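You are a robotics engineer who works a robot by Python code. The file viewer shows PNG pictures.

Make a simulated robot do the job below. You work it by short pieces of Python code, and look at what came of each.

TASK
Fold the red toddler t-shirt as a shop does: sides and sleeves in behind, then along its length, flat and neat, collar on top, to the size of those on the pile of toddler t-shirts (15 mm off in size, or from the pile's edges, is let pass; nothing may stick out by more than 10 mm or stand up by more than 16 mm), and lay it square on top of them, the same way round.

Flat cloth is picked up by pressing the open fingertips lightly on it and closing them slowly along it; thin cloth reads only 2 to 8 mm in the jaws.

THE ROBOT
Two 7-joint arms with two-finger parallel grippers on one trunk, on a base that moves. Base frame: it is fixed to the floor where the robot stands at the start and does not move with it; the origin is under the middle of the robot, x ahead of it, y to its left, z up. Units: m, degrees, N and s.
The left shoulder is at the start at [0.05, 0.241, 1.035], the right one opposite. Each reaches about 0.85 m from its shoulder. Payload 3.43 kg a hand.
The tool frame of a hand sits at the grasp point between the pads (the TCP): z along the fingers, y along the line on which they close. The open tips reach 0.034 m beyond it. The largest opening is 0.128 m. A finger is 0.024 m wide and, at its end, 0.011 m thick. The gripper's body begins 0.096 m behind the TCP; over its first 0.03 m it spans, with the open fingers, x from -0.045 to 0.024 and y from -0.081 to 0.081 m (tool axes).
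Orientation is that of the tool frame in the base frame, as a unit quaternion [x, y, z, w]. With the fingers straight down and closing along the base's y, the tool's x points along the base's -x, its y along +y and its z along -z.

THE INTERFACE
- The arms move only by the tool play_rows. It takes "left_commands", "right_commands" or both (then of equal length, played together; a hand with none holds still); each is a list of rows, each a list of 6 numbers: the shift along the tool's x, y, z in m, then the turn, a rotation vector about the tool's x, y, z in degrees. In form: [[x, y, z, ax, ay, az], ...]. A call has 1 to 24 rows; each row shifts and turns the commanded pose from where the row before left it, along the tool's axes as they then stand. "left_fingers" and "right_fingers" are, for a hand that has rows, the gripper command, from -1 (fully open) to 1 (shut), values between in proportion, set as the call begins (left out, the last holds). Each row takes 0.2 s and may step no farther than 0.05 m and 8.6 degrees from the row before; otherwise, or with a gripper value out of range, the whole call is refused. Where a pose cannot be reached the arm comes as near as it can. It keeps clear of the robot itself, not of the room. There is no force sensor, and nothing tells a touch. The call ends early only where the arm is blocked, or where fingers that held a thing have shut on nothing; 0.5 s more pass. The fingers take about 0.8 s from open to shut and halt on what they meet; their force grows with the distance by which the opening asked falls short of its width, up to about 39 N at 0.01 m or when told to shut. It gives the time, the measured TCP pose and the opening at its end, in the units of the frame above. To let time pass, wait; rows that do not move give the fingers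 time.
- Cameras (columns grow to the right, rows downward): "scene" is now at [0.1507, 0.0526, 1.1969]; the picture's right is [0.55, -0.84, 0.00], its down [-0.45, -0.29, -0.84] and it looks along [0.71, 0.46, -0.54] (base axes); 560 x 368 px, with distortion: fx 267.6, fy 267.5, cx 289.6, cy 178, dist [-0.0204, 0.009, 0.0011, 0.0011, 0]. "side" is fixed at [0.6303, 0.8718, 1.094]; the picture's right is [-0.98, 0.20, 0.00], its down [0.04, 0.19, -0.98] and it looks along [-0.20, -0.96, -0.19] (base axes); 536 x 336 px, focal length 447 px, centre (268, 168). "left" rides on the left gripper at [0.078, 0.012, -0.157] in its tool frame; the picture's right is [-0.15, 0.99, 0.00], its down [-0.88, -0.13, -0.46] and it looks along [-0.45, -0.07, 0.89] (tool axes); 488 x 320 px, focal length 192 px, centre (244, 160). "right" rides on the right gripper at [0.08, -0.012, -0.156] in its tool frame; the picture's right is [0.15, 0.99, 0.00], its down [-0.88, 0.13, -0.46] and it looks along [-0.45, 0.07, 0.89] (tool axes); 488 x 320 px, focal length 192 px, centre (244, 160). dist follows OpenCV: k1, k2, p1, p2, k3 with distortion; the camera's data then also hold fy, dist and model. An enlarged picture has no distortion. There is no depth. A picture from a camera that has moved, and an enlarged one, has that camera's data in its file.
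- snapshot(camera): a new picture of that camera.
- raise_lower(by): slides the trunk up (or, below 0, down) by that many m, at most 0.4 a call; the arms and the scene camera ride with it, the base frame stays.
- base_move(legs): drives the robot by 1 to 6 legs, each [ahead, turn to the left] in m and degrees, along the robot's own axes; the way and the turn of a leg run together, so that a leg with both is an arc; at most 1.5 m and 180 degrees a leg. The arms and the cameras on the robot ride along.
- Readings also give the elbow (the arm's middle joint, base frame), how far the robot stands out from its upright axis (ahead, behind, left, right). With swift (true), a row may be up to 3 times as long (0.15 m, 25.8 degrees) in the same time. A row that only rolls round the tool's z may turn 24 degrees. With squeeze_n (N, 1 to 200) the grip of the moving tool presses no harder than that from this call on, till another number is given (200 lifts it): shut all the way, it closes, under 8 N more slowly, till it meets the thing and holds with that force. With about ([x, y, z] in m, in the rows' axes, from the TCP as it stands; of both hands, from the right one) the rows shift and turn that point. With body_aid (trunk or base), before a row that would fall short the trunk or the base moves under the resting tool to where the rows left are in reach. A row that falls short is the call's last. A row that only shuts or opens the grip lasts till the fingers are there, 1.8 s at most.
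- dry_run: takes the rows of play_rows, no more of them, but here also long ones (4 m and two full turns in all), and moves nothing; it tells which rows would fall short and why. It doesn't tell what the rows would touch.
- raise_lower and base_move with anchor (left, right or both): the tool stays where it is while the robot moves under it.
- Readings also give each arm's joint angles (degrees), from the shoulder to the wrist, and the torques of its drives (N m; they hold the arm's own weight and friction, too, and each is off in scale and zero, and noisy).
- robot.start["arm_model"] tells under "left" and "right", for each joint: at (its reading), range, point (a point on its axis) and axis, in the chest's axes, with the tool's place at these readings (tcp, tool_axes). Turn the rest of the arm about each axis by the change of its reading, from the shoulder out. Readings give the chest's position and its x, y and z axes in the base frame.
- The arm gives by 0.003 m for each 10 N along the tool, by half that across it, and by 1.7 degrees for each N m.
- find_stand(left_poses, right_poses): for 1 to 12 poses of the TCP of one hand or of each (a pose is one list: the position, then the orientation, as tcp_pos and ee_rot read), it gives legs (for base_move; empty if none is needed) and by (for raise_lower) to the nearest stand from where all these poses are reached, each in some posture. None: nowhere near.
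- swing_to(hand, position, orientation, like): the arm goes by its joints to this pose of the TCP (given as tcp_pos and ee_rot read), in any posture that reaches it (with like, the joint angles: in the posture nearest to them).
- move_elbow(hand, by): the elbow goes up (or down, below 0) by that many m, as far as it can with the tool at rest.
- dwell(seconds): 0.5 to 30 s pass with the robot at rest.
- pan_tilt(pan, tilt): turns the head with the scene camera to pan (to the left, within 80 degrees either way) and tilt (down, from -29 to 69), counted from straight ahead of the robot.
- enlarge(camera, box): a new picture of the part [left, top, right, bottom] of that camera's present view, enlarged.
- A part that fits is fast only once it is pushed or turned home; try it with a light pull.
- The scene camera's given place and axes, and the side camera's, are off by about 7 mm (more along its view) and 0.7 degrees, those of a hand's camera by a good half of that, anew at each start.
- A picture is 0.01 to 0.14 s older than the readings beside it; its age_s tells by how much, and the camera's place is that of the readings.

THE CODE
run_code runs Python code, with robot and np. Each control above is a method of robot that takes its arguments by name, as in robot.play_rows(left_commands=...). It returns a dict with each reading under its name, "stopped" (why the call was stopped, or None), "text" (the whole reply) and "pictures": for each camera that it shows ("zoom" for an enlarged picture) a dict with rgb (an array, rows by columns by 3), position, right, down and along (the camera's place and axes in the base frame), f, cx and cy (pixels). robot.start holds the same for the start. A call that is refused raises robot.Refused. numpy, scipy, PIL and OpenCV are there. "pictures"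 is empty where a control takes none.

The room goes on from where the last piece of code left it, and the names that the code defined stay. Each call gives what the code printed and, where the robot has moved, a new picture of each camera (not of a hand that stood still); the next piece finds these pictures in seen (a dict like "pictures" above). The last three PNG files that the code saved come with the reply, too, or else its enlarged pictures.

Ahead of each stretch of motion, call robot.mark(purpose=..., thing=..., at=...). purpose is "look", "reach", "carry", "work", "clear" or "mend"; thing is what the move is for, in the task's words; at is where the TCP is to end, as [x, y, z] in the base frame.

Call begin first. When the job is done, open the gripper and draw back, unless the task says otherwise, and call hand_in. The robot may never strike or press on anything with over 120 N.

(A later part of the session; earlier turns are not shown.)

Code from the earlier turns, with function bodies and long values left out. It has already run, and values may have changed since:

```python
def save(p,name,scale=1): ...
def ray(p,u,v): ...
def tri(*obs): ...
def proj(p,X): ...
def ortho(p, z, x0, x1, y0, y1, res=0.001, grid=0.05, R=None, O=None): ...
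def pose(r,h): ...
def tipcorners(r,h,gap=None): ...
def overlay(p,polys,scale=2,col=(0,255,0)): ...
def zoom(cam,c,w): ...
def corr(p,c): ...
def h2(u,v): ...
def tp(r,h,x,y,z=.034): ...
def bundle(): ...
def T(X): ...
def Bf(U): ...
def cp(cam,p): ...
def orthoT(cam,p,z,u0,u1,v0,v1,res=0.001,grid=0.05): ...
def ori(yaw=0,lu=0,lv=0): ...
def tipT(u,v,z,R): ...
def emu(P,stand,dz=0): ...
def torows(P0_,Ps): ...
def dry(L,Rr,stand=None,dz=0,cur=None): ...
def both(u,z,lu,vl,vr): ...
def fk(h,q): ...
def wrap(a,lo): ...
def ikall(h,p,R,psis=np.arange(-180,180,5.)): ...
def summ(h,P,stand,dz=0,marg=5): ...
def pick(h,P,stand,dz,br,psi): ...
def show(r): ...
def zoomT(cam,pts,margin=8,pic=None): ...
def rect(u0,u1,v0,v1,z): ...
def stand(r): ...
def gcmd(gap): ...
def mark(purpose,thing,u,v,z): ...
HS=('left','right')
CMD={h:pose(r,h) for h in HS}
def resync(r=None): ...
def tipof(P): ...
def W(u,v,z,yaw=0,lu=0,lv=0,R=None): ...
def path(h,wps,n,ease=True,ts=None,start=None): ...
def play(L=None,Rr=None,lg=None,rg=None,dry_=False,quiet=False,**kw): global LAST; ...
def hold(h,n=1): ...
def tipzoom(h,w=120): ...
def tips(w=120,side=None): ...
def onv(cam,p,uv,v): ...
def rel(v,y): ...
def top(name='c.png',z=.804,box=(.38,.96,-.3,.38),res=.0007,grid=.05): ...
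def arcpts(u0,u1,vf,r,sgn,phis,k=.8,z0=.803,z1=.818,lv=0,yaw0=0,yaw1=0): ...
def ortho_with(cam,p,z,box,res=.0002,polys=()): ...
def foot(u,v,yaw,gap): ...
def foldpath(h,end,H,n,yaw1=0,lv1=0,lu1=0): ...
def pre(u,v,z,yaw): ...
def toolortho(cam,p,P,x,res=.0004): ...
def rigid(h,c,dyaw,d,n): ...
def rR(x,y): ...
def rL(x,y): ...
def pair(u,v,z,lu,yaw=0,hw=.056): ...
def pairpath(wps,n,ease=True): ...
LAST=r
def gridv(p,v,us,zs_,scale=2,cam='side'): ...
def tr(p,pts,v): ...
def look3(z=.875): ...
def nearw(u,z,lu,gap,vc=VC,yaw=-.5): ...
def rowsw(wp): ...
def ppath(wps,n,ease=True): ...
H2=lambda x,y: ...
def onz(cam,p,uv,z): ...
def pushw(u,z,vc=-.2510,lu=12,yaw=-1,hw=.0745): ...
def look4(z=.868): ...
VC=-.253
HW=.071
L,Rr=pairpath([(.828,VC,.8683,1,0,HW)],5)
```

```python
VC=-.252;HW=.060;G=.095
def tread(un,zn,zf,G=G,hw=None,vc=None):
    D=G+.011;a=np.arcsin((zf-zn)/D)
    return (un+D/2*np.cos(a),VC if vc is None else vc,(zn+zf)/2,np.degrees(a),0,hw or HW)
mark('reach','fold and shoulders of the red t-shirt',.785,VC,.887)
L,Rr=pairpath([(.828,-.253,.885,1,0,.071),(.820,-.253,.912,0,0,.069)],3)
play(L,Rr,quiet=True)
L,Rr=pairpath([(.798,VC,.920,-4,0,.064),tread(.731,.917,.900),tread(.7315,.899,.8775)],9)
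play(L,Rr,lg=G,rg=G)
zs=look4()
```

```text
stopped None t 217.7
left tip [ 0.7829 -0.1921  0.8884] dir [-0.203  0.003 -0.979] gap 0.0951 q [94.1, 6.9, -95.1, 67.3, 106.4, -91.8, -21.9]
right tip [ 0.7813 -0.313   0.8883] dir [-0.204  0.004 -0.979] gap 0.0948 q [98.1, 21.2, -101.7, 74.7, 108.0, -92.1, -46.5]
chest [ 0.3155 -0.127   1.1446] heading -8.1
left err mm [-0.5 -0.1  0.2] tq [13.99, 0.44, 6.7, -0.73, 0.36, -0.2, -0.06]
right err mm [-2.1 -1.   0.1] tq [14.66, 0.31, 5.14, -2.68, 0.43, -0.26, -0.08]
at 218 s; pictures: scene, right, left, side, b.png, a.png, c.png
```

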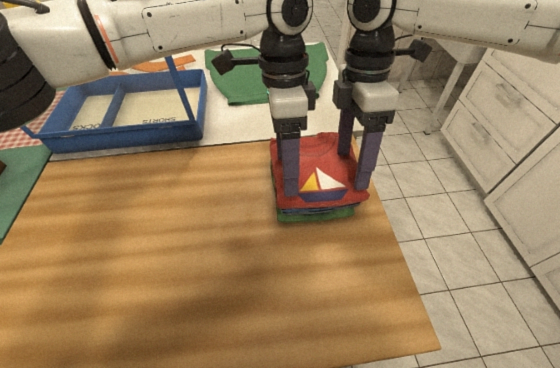

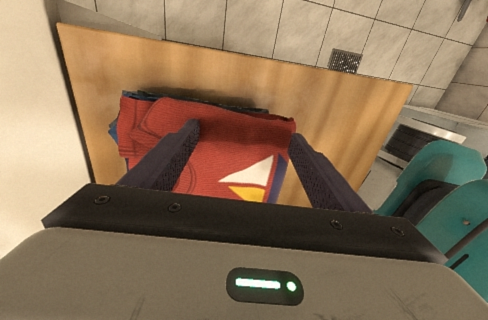

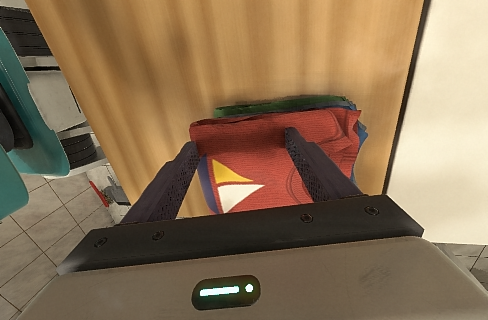

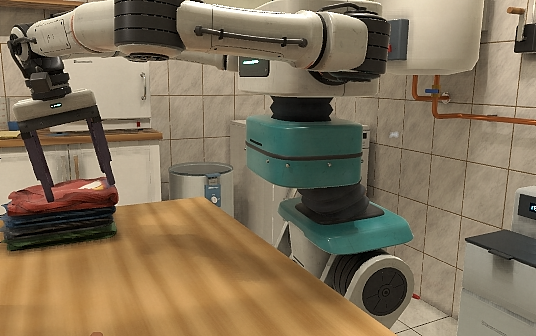

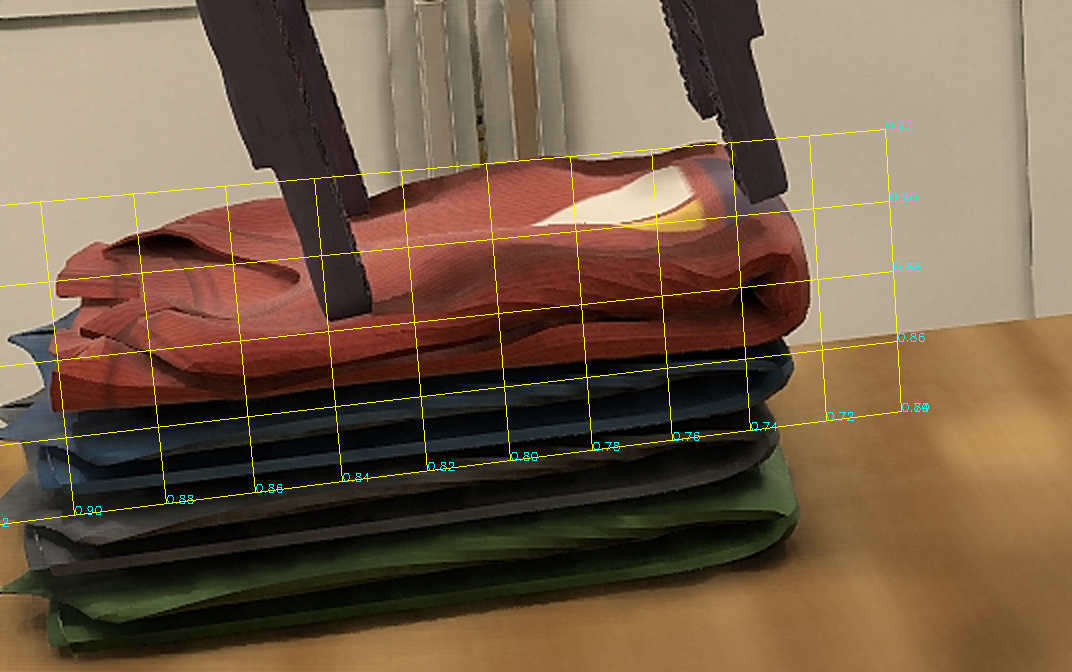

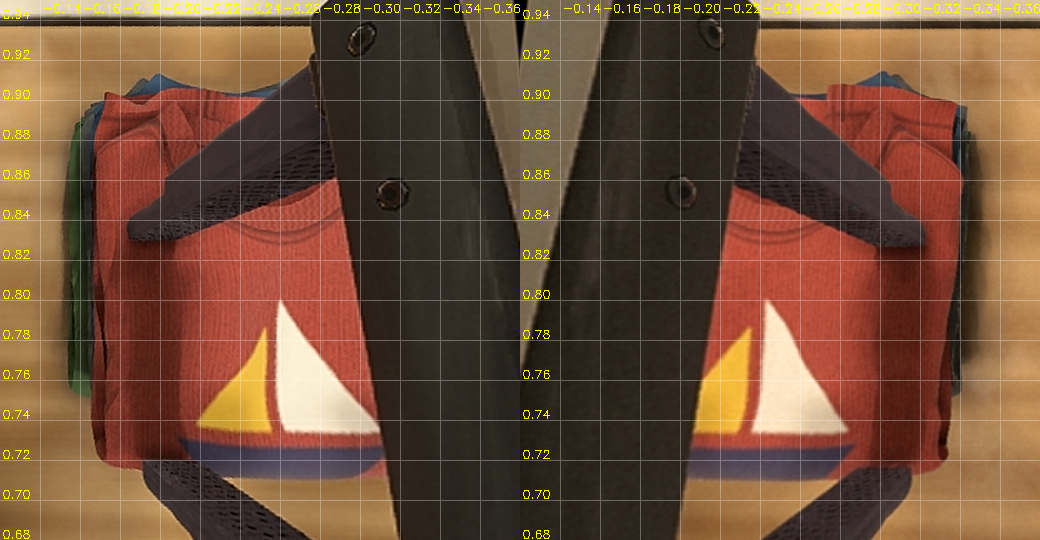

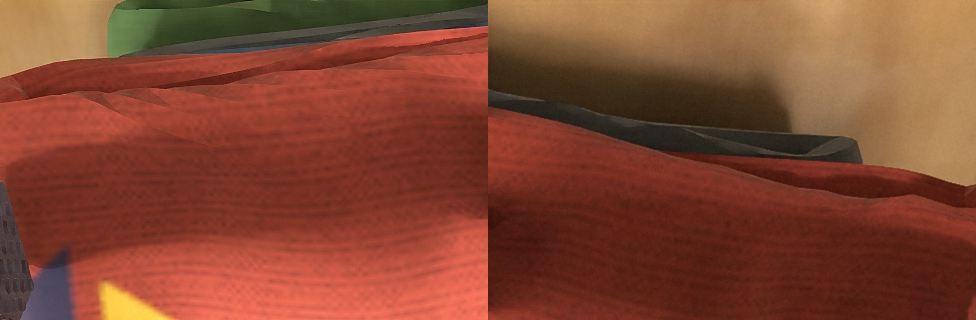

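```python
mark('work','roll the fold of the red t-shirt on, collar over the hem',.815,VC,.876)
L,Rr=pairpath([tread(.7335,.890,.8745),tread(.741,.8835,.8738),tread(.750,.880,.8735)],9)
play(L,Rr)
zs=look4()
```

```text
stopped None t 219.7
left tip [ 0.8023 -0.1917  0.8776] dir [-0.062 -0.002 -0.998] gap 0.0951 q [94.8, 8.6, -96.8, 73.1, 99.7, -86.6, -18.2]
right tip [ 0.8014 -0.3126  0.8773] dir [-0.062 -0.002 -0.998] gap 0.0948 q [99.0, 23.4, -103.3, 80.7, 102.4, -84.3, -42.6]
chest [ 0.3155 -0.1269  1.1445] heading -8.1
left err mm [-0.6  0.3  0.8] tq [13.15, 0.32, 6.66, -1.43, -0.15, -0.04, -0.13]
right err mm [-1.5 -0.6  0.5] tq [15.14, 0.97, 5.2, -2.28, 0.17, 0.01, 0.0]
at 220 s; pictures: scene, right, left, side, b.png, a.png, c.png
```

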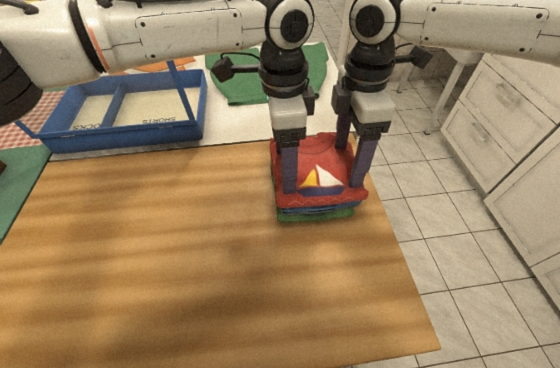

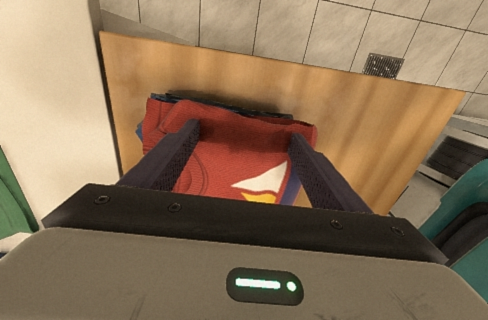

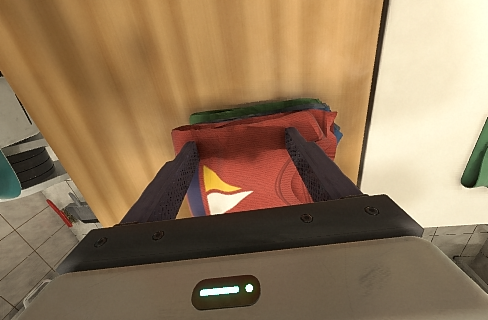

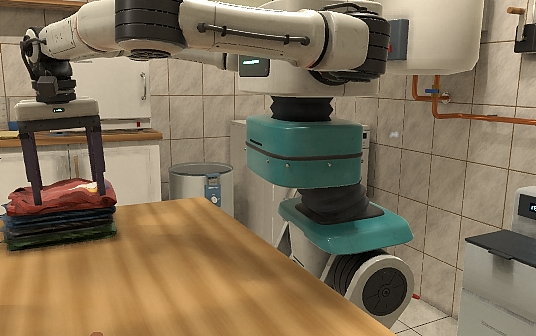

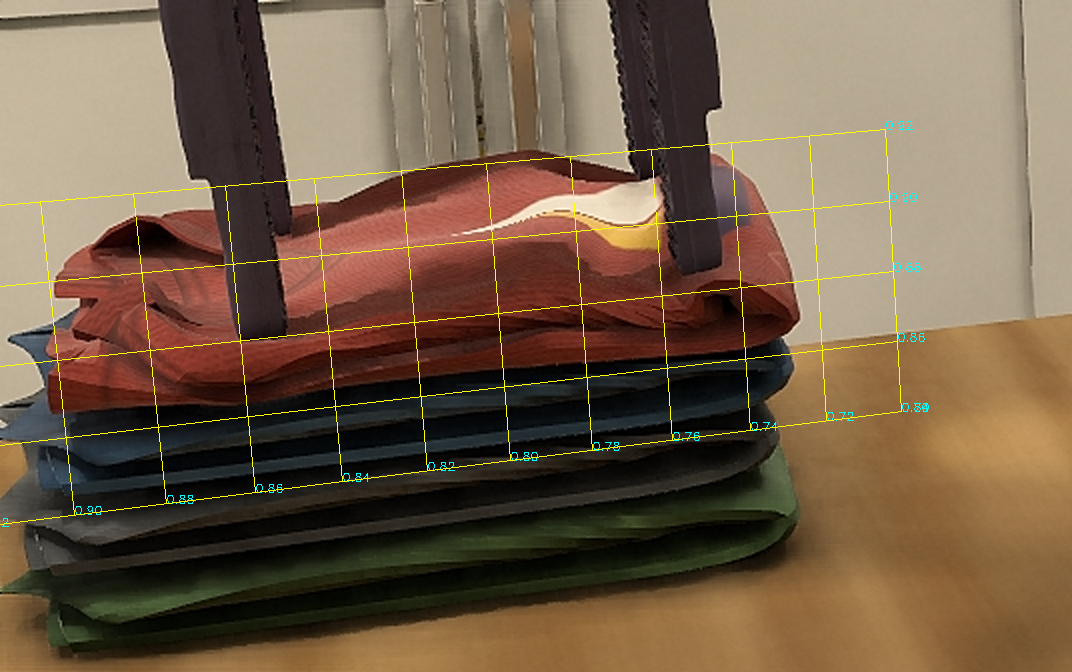

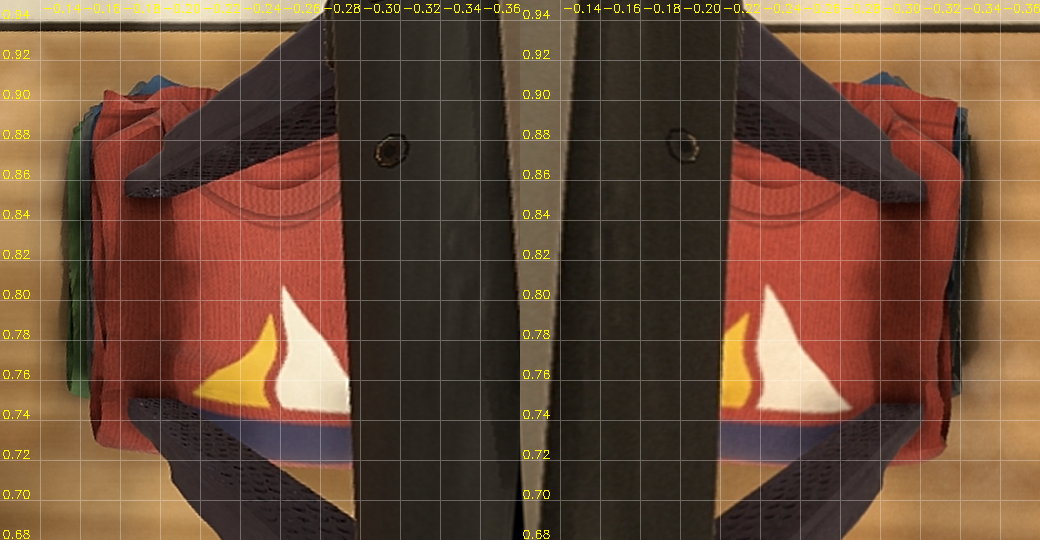

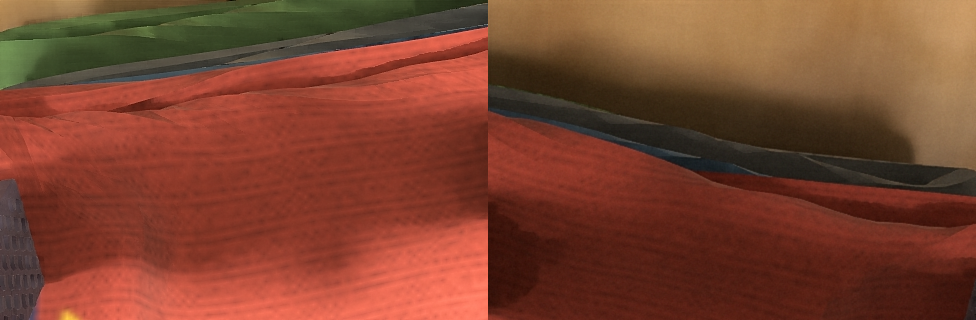

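```python
L,Rr=pairpath([tread(.754,.879,.886),tread(.762,.877,.897),tread(.769,.8765,.902)],8)
play(L,Rr)
zs=look4()
```

```text
stopped None t 221.9
left tip [ 0.8203 -0.1921  0.8899] dir [ 0.234 -0.001 -0.972] gap 0.0954 q [100.5, 11.0, -101.6, 88.5, 87.1, -79.6, -3.9]
right tip [ 0.8191 -0.3127  0.8896] dir [ 0.241  0.002 -0.971] gap 0.0948 q [103.1, 30.8, -105.6, 98.8, 87.7, -72.4, -29.7]
chest [ 0.3155 -0.127   1.1442] heading -8.1
left err mm [-0.1 -0.1  0.7] tq [12.78, 0.96, 7.34, -1.49, -0.4, -0.19, -0.16]
right err mm [-1.4 -0.7  0.4] tq [13.16, 0.72, 5.42, -2.93, 0.03, 0.1, -0.09]
at 222 s; pictures: scene, right, left, side, b.png, a.png, c.png
```

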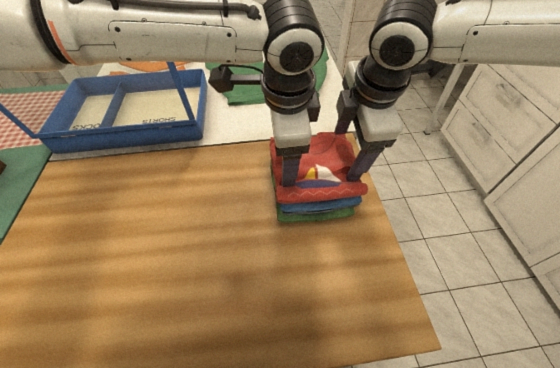

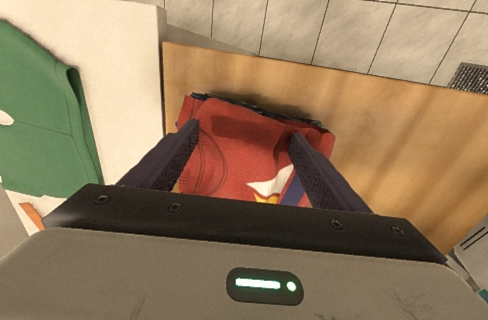

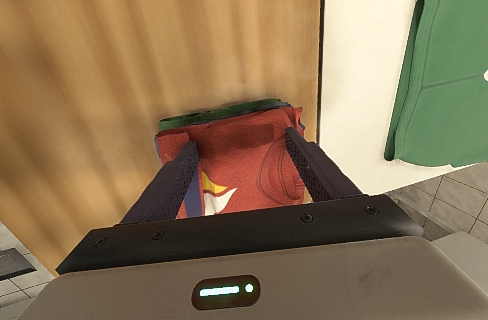

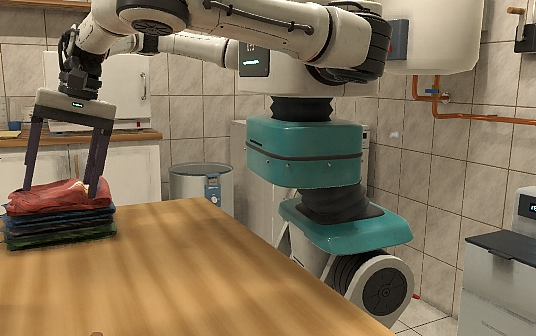

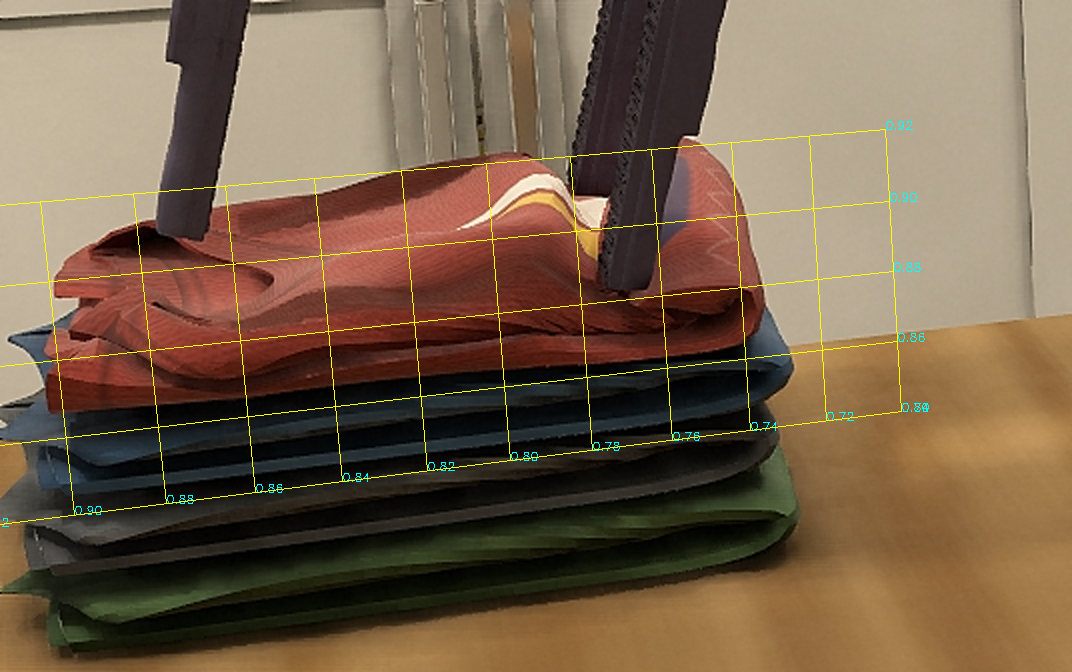

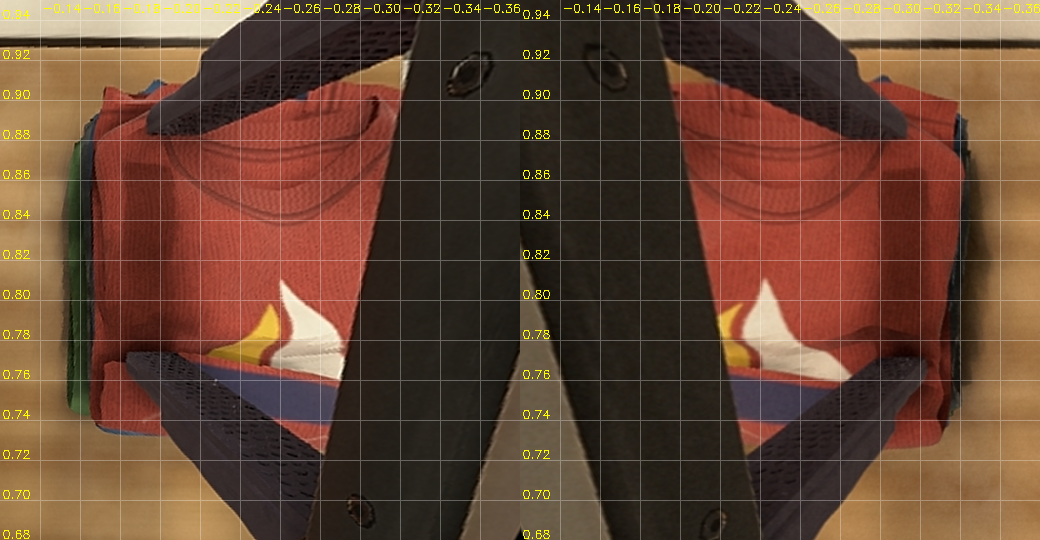

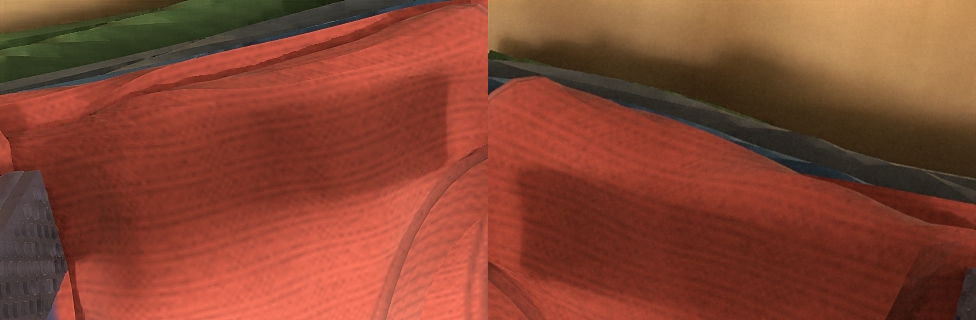

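```python
mark('reach','shoulders of the red t-shirt',.860,-.253,.872)
c=tread(.769,.8765,.902)
L,Rr=pairpath([(c[0]+.001,VC,c[2]+.012,12,0,HW),(c[0]+.010,VC,c[2]+.034,9,0,HW)],3)
play(L,Rr,quiet=True)
VC=-.253;HW=.064
L,Rr=pairpath([(.850,VC,.920,4,0,.063),(.860,VC,.900,1,0,HW)],6)
play(L,Rr,lg=.030,rg=.030)
zs=look4(.876)
p=zoomT('scene',rect(.70,.94,-.35,-.15,.87),0);save(p,'c.png',2)
```

```text
stopped None t 224.7
left tip [ 0.8593 -0.1889  0.9003] dir [ 0.017  0.001 -1.   ] gap 0.0297 q [96.7, 5.7, -96.5, 62.3, 97.7, -87.6, -25.8]
right tip [ 0.8581 -0.318   0.9003] dir [ 0.019  0.005 -1.   ] gap 0.03 q [99.4, 19.3, -101.4, 68.9, 100.9, -84.6, -49.9]
chest [ 0.3155 -0.127   1.1442] heading -8.1
left err mm [-0.7  0.1  0.3] tq [14.03, 0.89, 6.4, -0.98, -0.01, -0.07, -0.04]
right err mm [-1.9 -1.   0.3] tq [15.99, 1.3, 4.75, -2.48, 0.14, 0.07, 0.02]
at 225 s; pictures: scene, right, left, side, b.png, a.png, c.png
```

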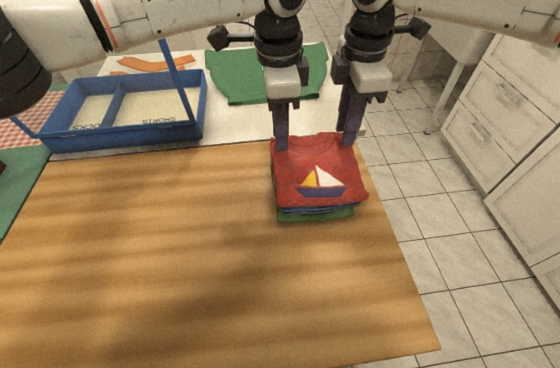

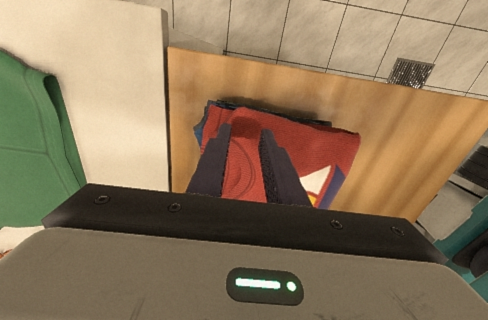

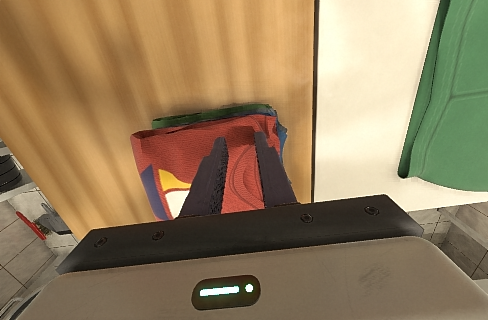

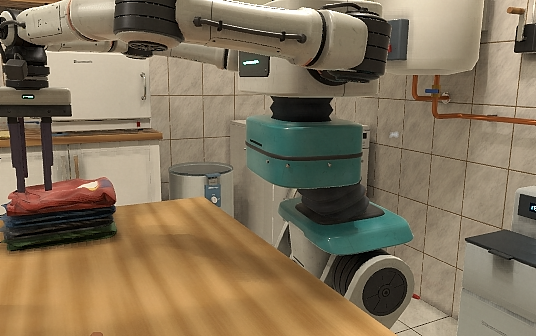

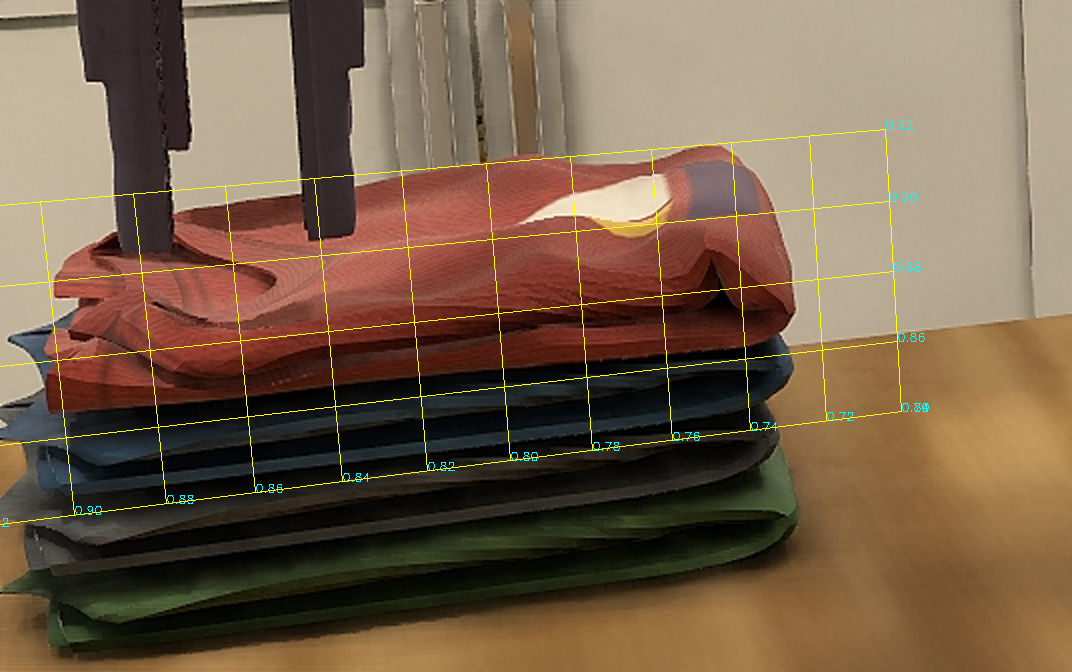

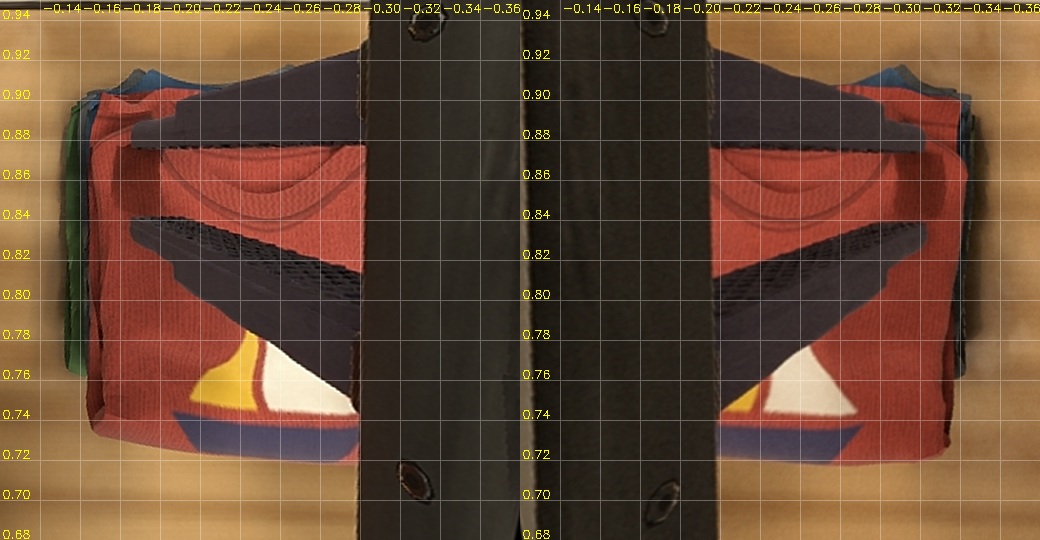

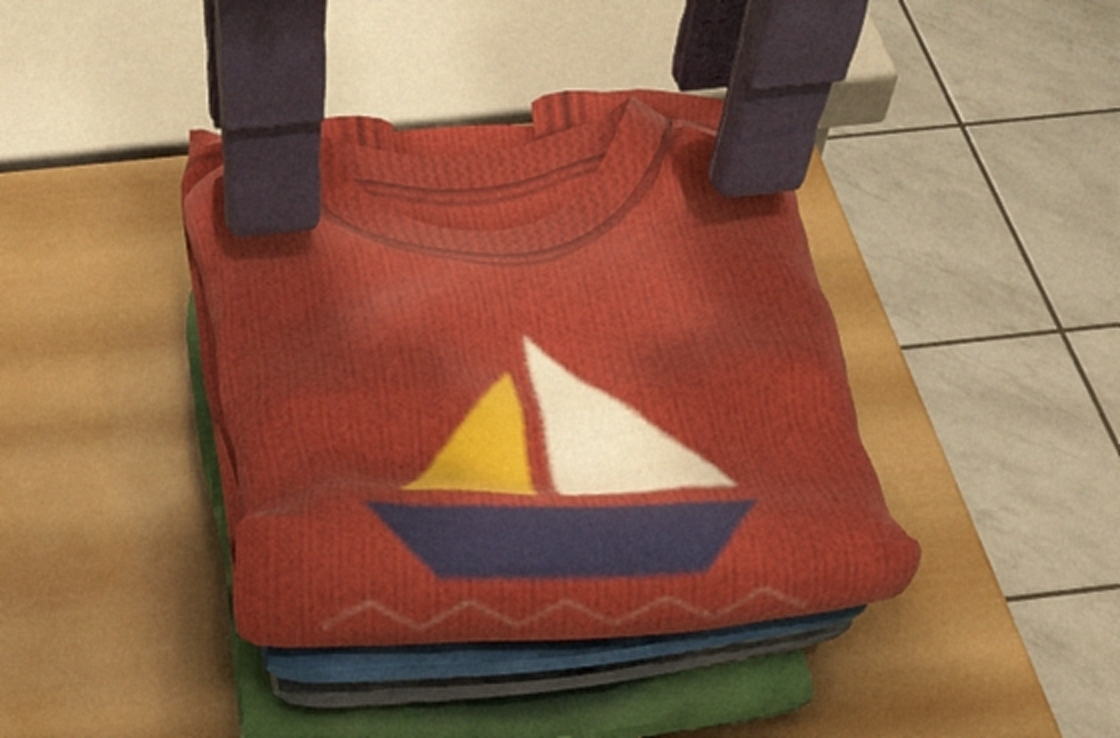

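```python
L,Rr=pairpath([(.859,VC,.8718,0,-1,HW)],5)
play(L,Rr,quiet=True)
print([ (1000*(tipof(pose(LAST,h))[0]-tipof(CMD[h])[0])).round(1) for h in HS])
play(hold('left',7),hold('right',7),lg=0.0,rg=0.0,squeeze_n=15)
zs=look4(.876)
```

```text
[array([-0.6,  0. ,  0.7]), array([-1.2, -0.8,  0.3])]
stopped None t 229.3
left tip [ 0.8593 -0.1888  0.8729] dir [ 0.002  0.001 -1.   ] gap 0.0021 q [93.6, 5.2, -97.1, 61.0, 96.3, -86.0, -27.5]
right tip [ 0.8559 -0.3174  0.8722] dir [ 0.  0. -1.] gap 0.0024 q [97.2, 18.4, -103.3, 68.0, 100.6, -82.5, -49.2]
chest [ 0.3155 -0.1269  1.1452] heading -8.1
left err mm [-0.8  0.2  1.1] tq [14.13, 0.15, 6.07, -1.0, -0.03, -0.18, -0.11]
right err mm [-2.  -0.4  0.4] tq [15.33, 0.88, 4.33, -2.78, 0.15, -0.06, -0.04]
at 229 s; pictures: scene, right, left, side, b.png, a.png, c.png
```

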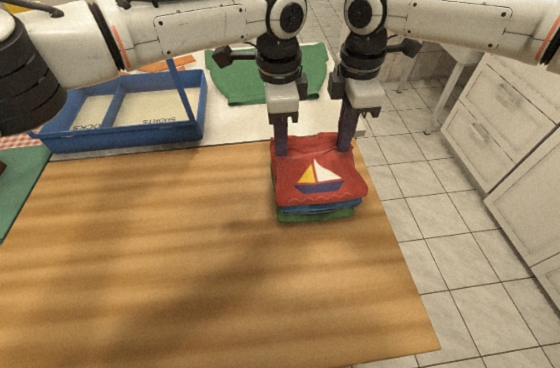

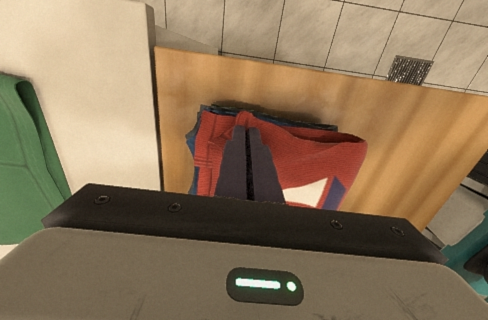

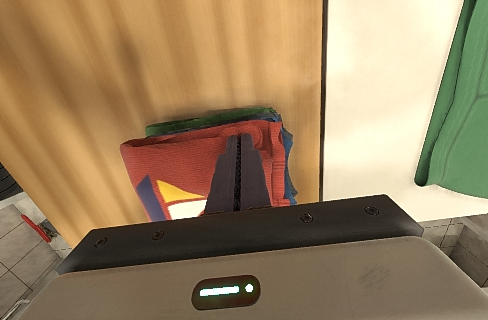

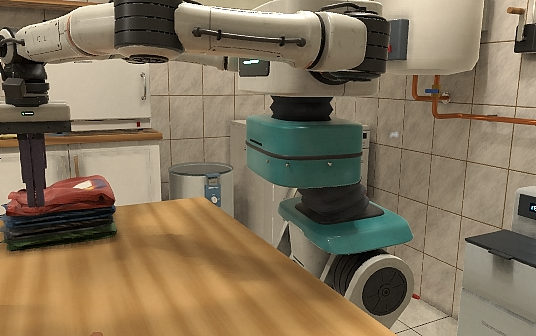

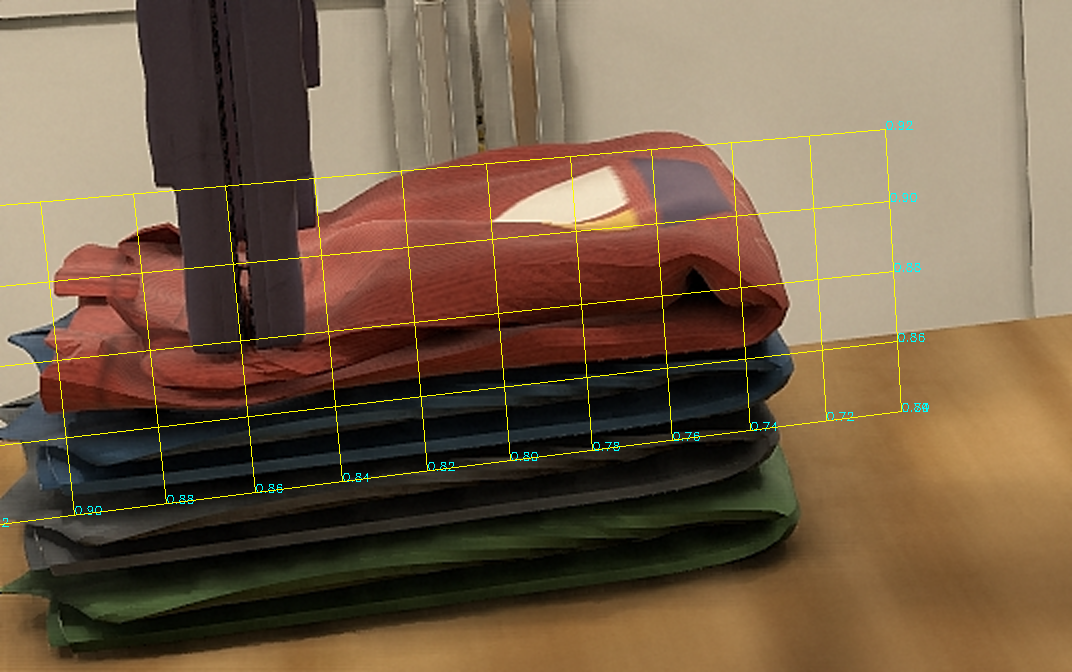

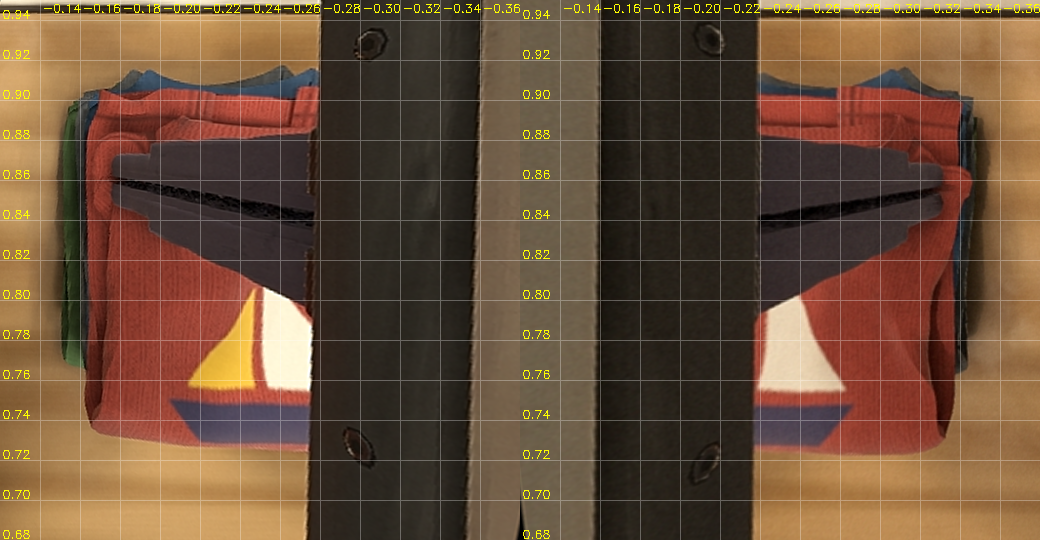

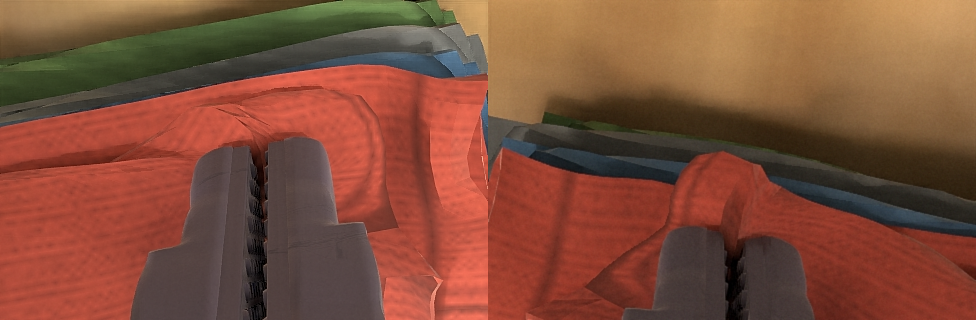

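```python
mark('work','draw the collar half of the red t-shirt over its hem',.886,VC,.875)
L,Rr=pairpath([(.859,VC,.884,0,-1,HW),(.860,VC,.903,-3,-1,HW),(.870,VC,.910,-6,-1,HW)],8)
play(L,Rr)
zs=look4(.87)
```

```text
stopped None t 231.4
left tip [ 0.8699 -0.1896  0.9107] dir [-0.105  0.006 -0.994] gap 0.0021 q [95.6, -1.0, -95.0, 43.8, 102.1, -94.4, -38.0]
right tip [ 0.8667 -0.3176  0.9099] dir [-0.101 -0.001 -0.995] gap 0.0024 q [98.2, 11.2, -100.7, 51.6, 104.9, -92.9, -57.9]
chest [ 0.3155 -0.1271  1.1451] heading -8.1
left err mm [-1.2 -0.6  0.7] tq [15.39, 1.09, 4.63, -0.98, 0.03, -0.2, -0.04]
right err mm [-2.2 -0.6 -0.1] tq [16.68, 1.34, 3.68, -2.5, 0.14, -0.03, 0.0]
at 231 s; pictures: scene, right, left, side, b.png, a.png, c.png
```

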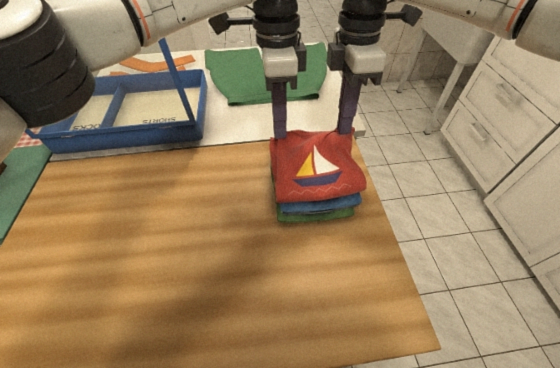

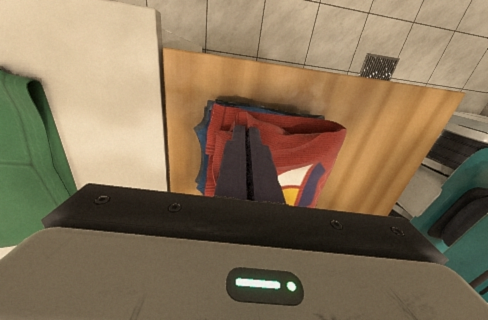

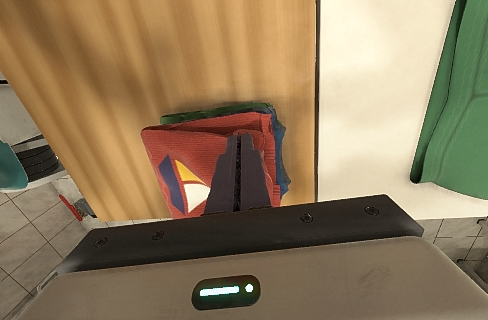

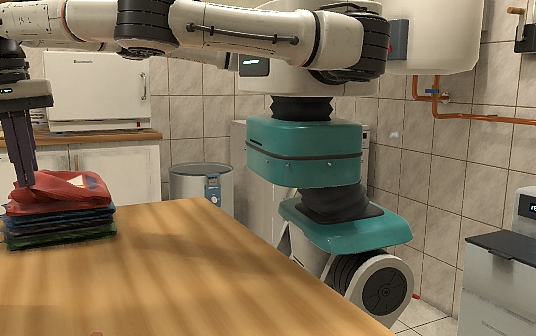

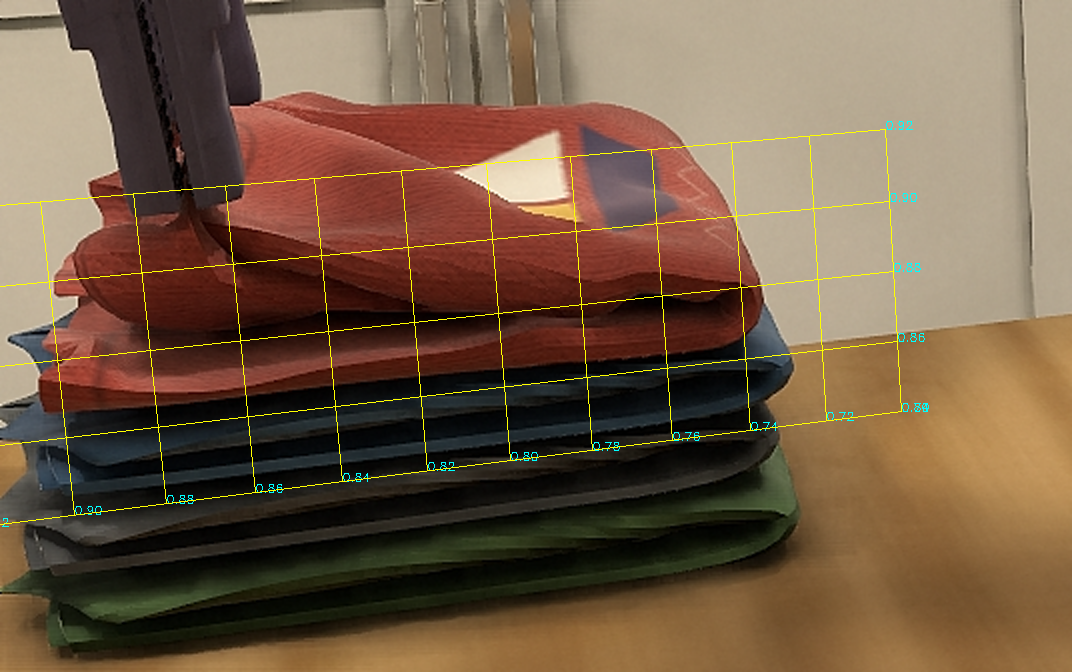

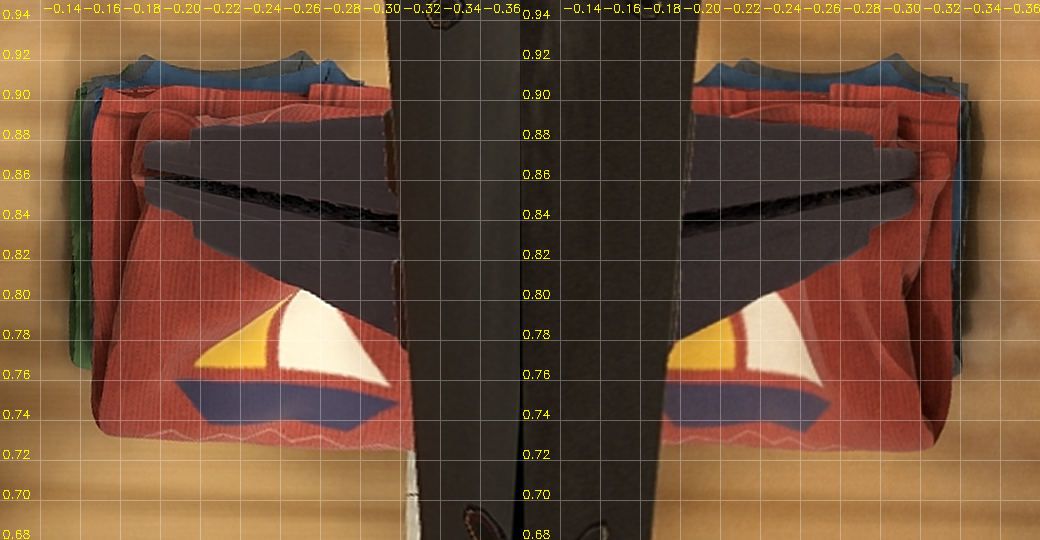

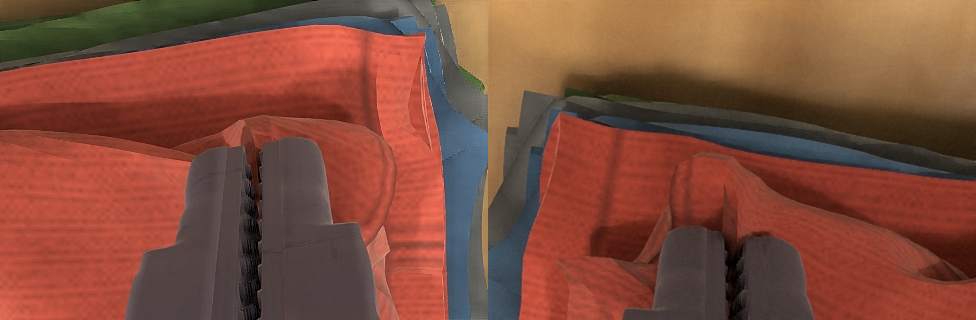

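```python
L,Rr=pairpath([(.880,VC,.903,-5,-.8,HW+.0015),(.886,VC,.886,-3,-.5,HW+.003)],7)
play(L,Rr)
zs=look4(.87)
p=zoomT('scene',rect(.70,.94,-.35,-.15,.87),0);save(p,'c.png',2)
```

```text
stopped None t 233.2
left tip [ 0.8862 -0.1853  0.8868] dir [-0.051  0.004 -0.999] gap 0.0021 q [93.6, -0.1, -96.0, 44.9, 99.0, -90.3, -37.5]
right tip [ 0.8833 -0.3207  0.8865] dir [-0.054  0.004 -0.999] gap 0.0024 q [95.7, 11.0, -100.8, 50.1, 102.3, -88.8, -59.6]
chest [ 0.3155 -0.127   1.1451] heading -8.1
left err mm [-0.4  0.7  0.8] tq [14.97, 0.69, 4.95, -1.09, -0.04, -0.35, -0.08]
right err mm [-2.1 -0.7  0.5] tq [16.46, 1.17, 3.38, -3.12, 0.05, -0.23, -0.08]
at 233 s; pictures: scene, right, left, side, b.png, a.png, c.png
```

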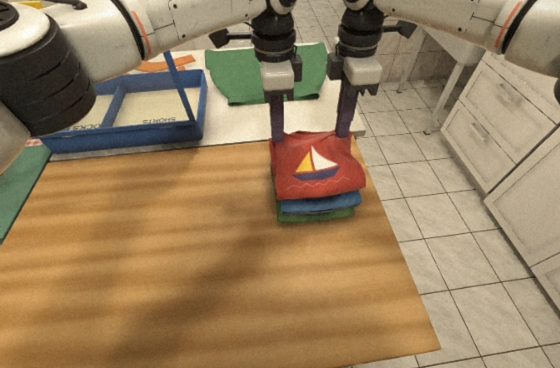

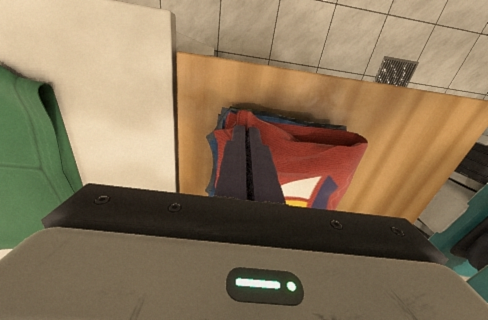

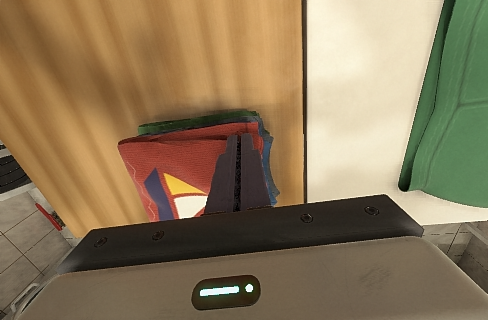

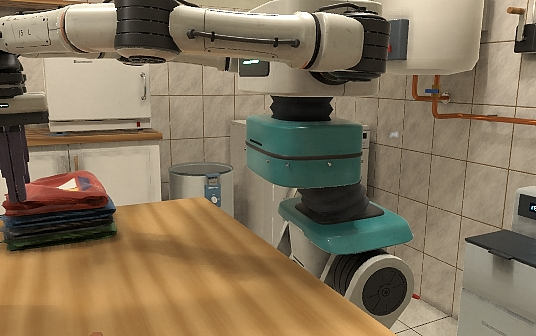

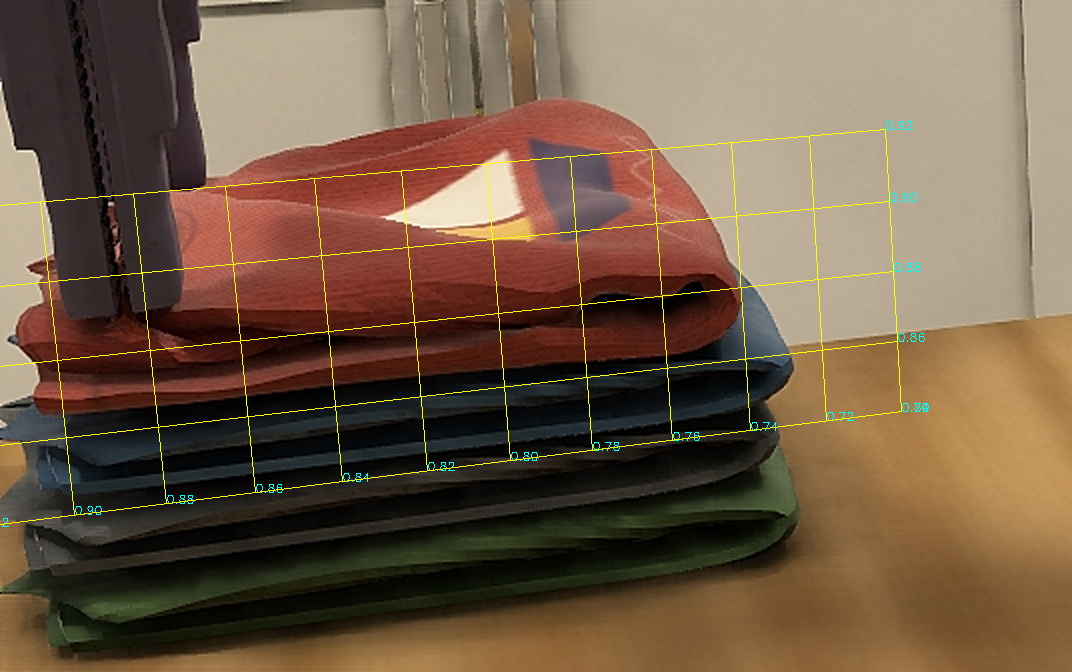

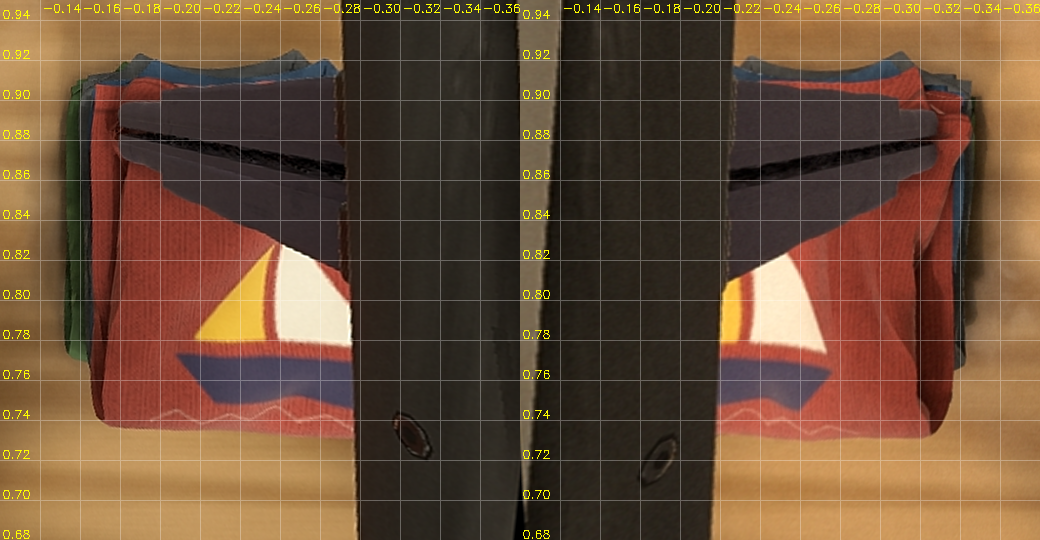

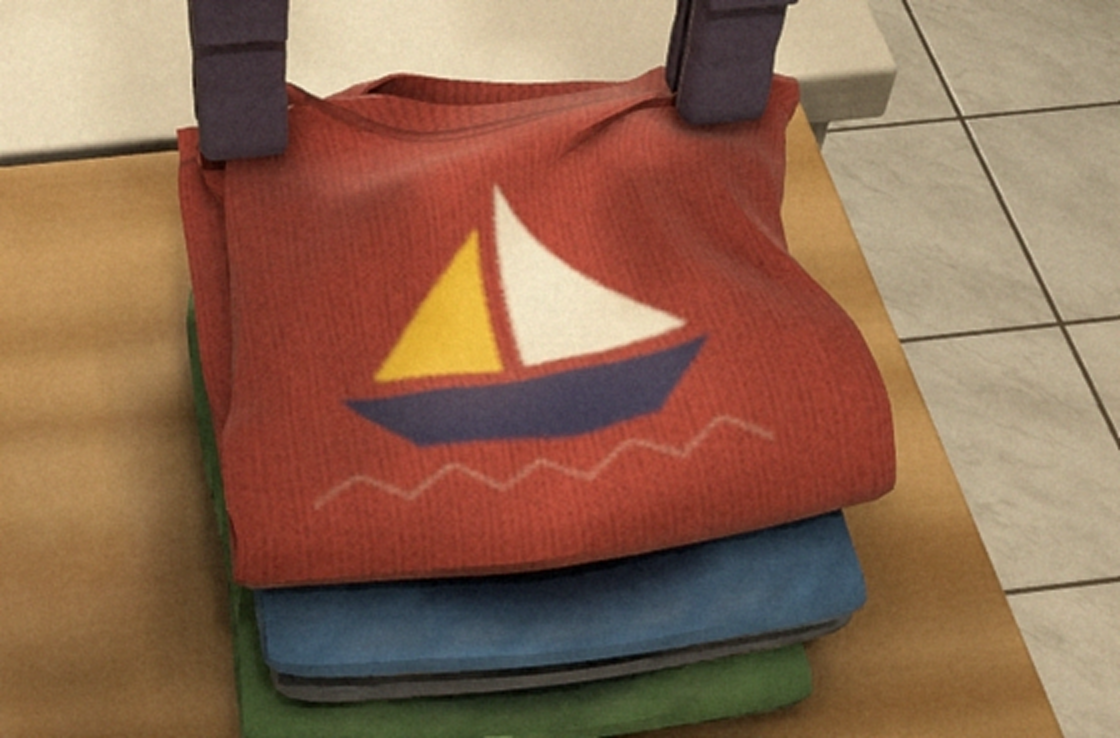

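```python
pl=zoomT('left',rect(.73,.92,-.155,-.21,.875),0);pr=zoomT('right',rect(.73,.92,-.29,-.35,.875),0)
save(np.vstack([pl['rgb'],pr['rgb']]),'a.png',2)
z1=zoomT('side',[[.80,-.16,.85],[.925,-.16,.85],[.80,-.16,.92]],4);save(z1,'b.png',2)
z1=zoomT('side',[[.72,-.16,.85],[.84,-.16,.85],[.72,-.16,.93]],4);save(z1,'c.png',2)
```

```text
at 233 s; pictures: a.png, b.png, c.png
```

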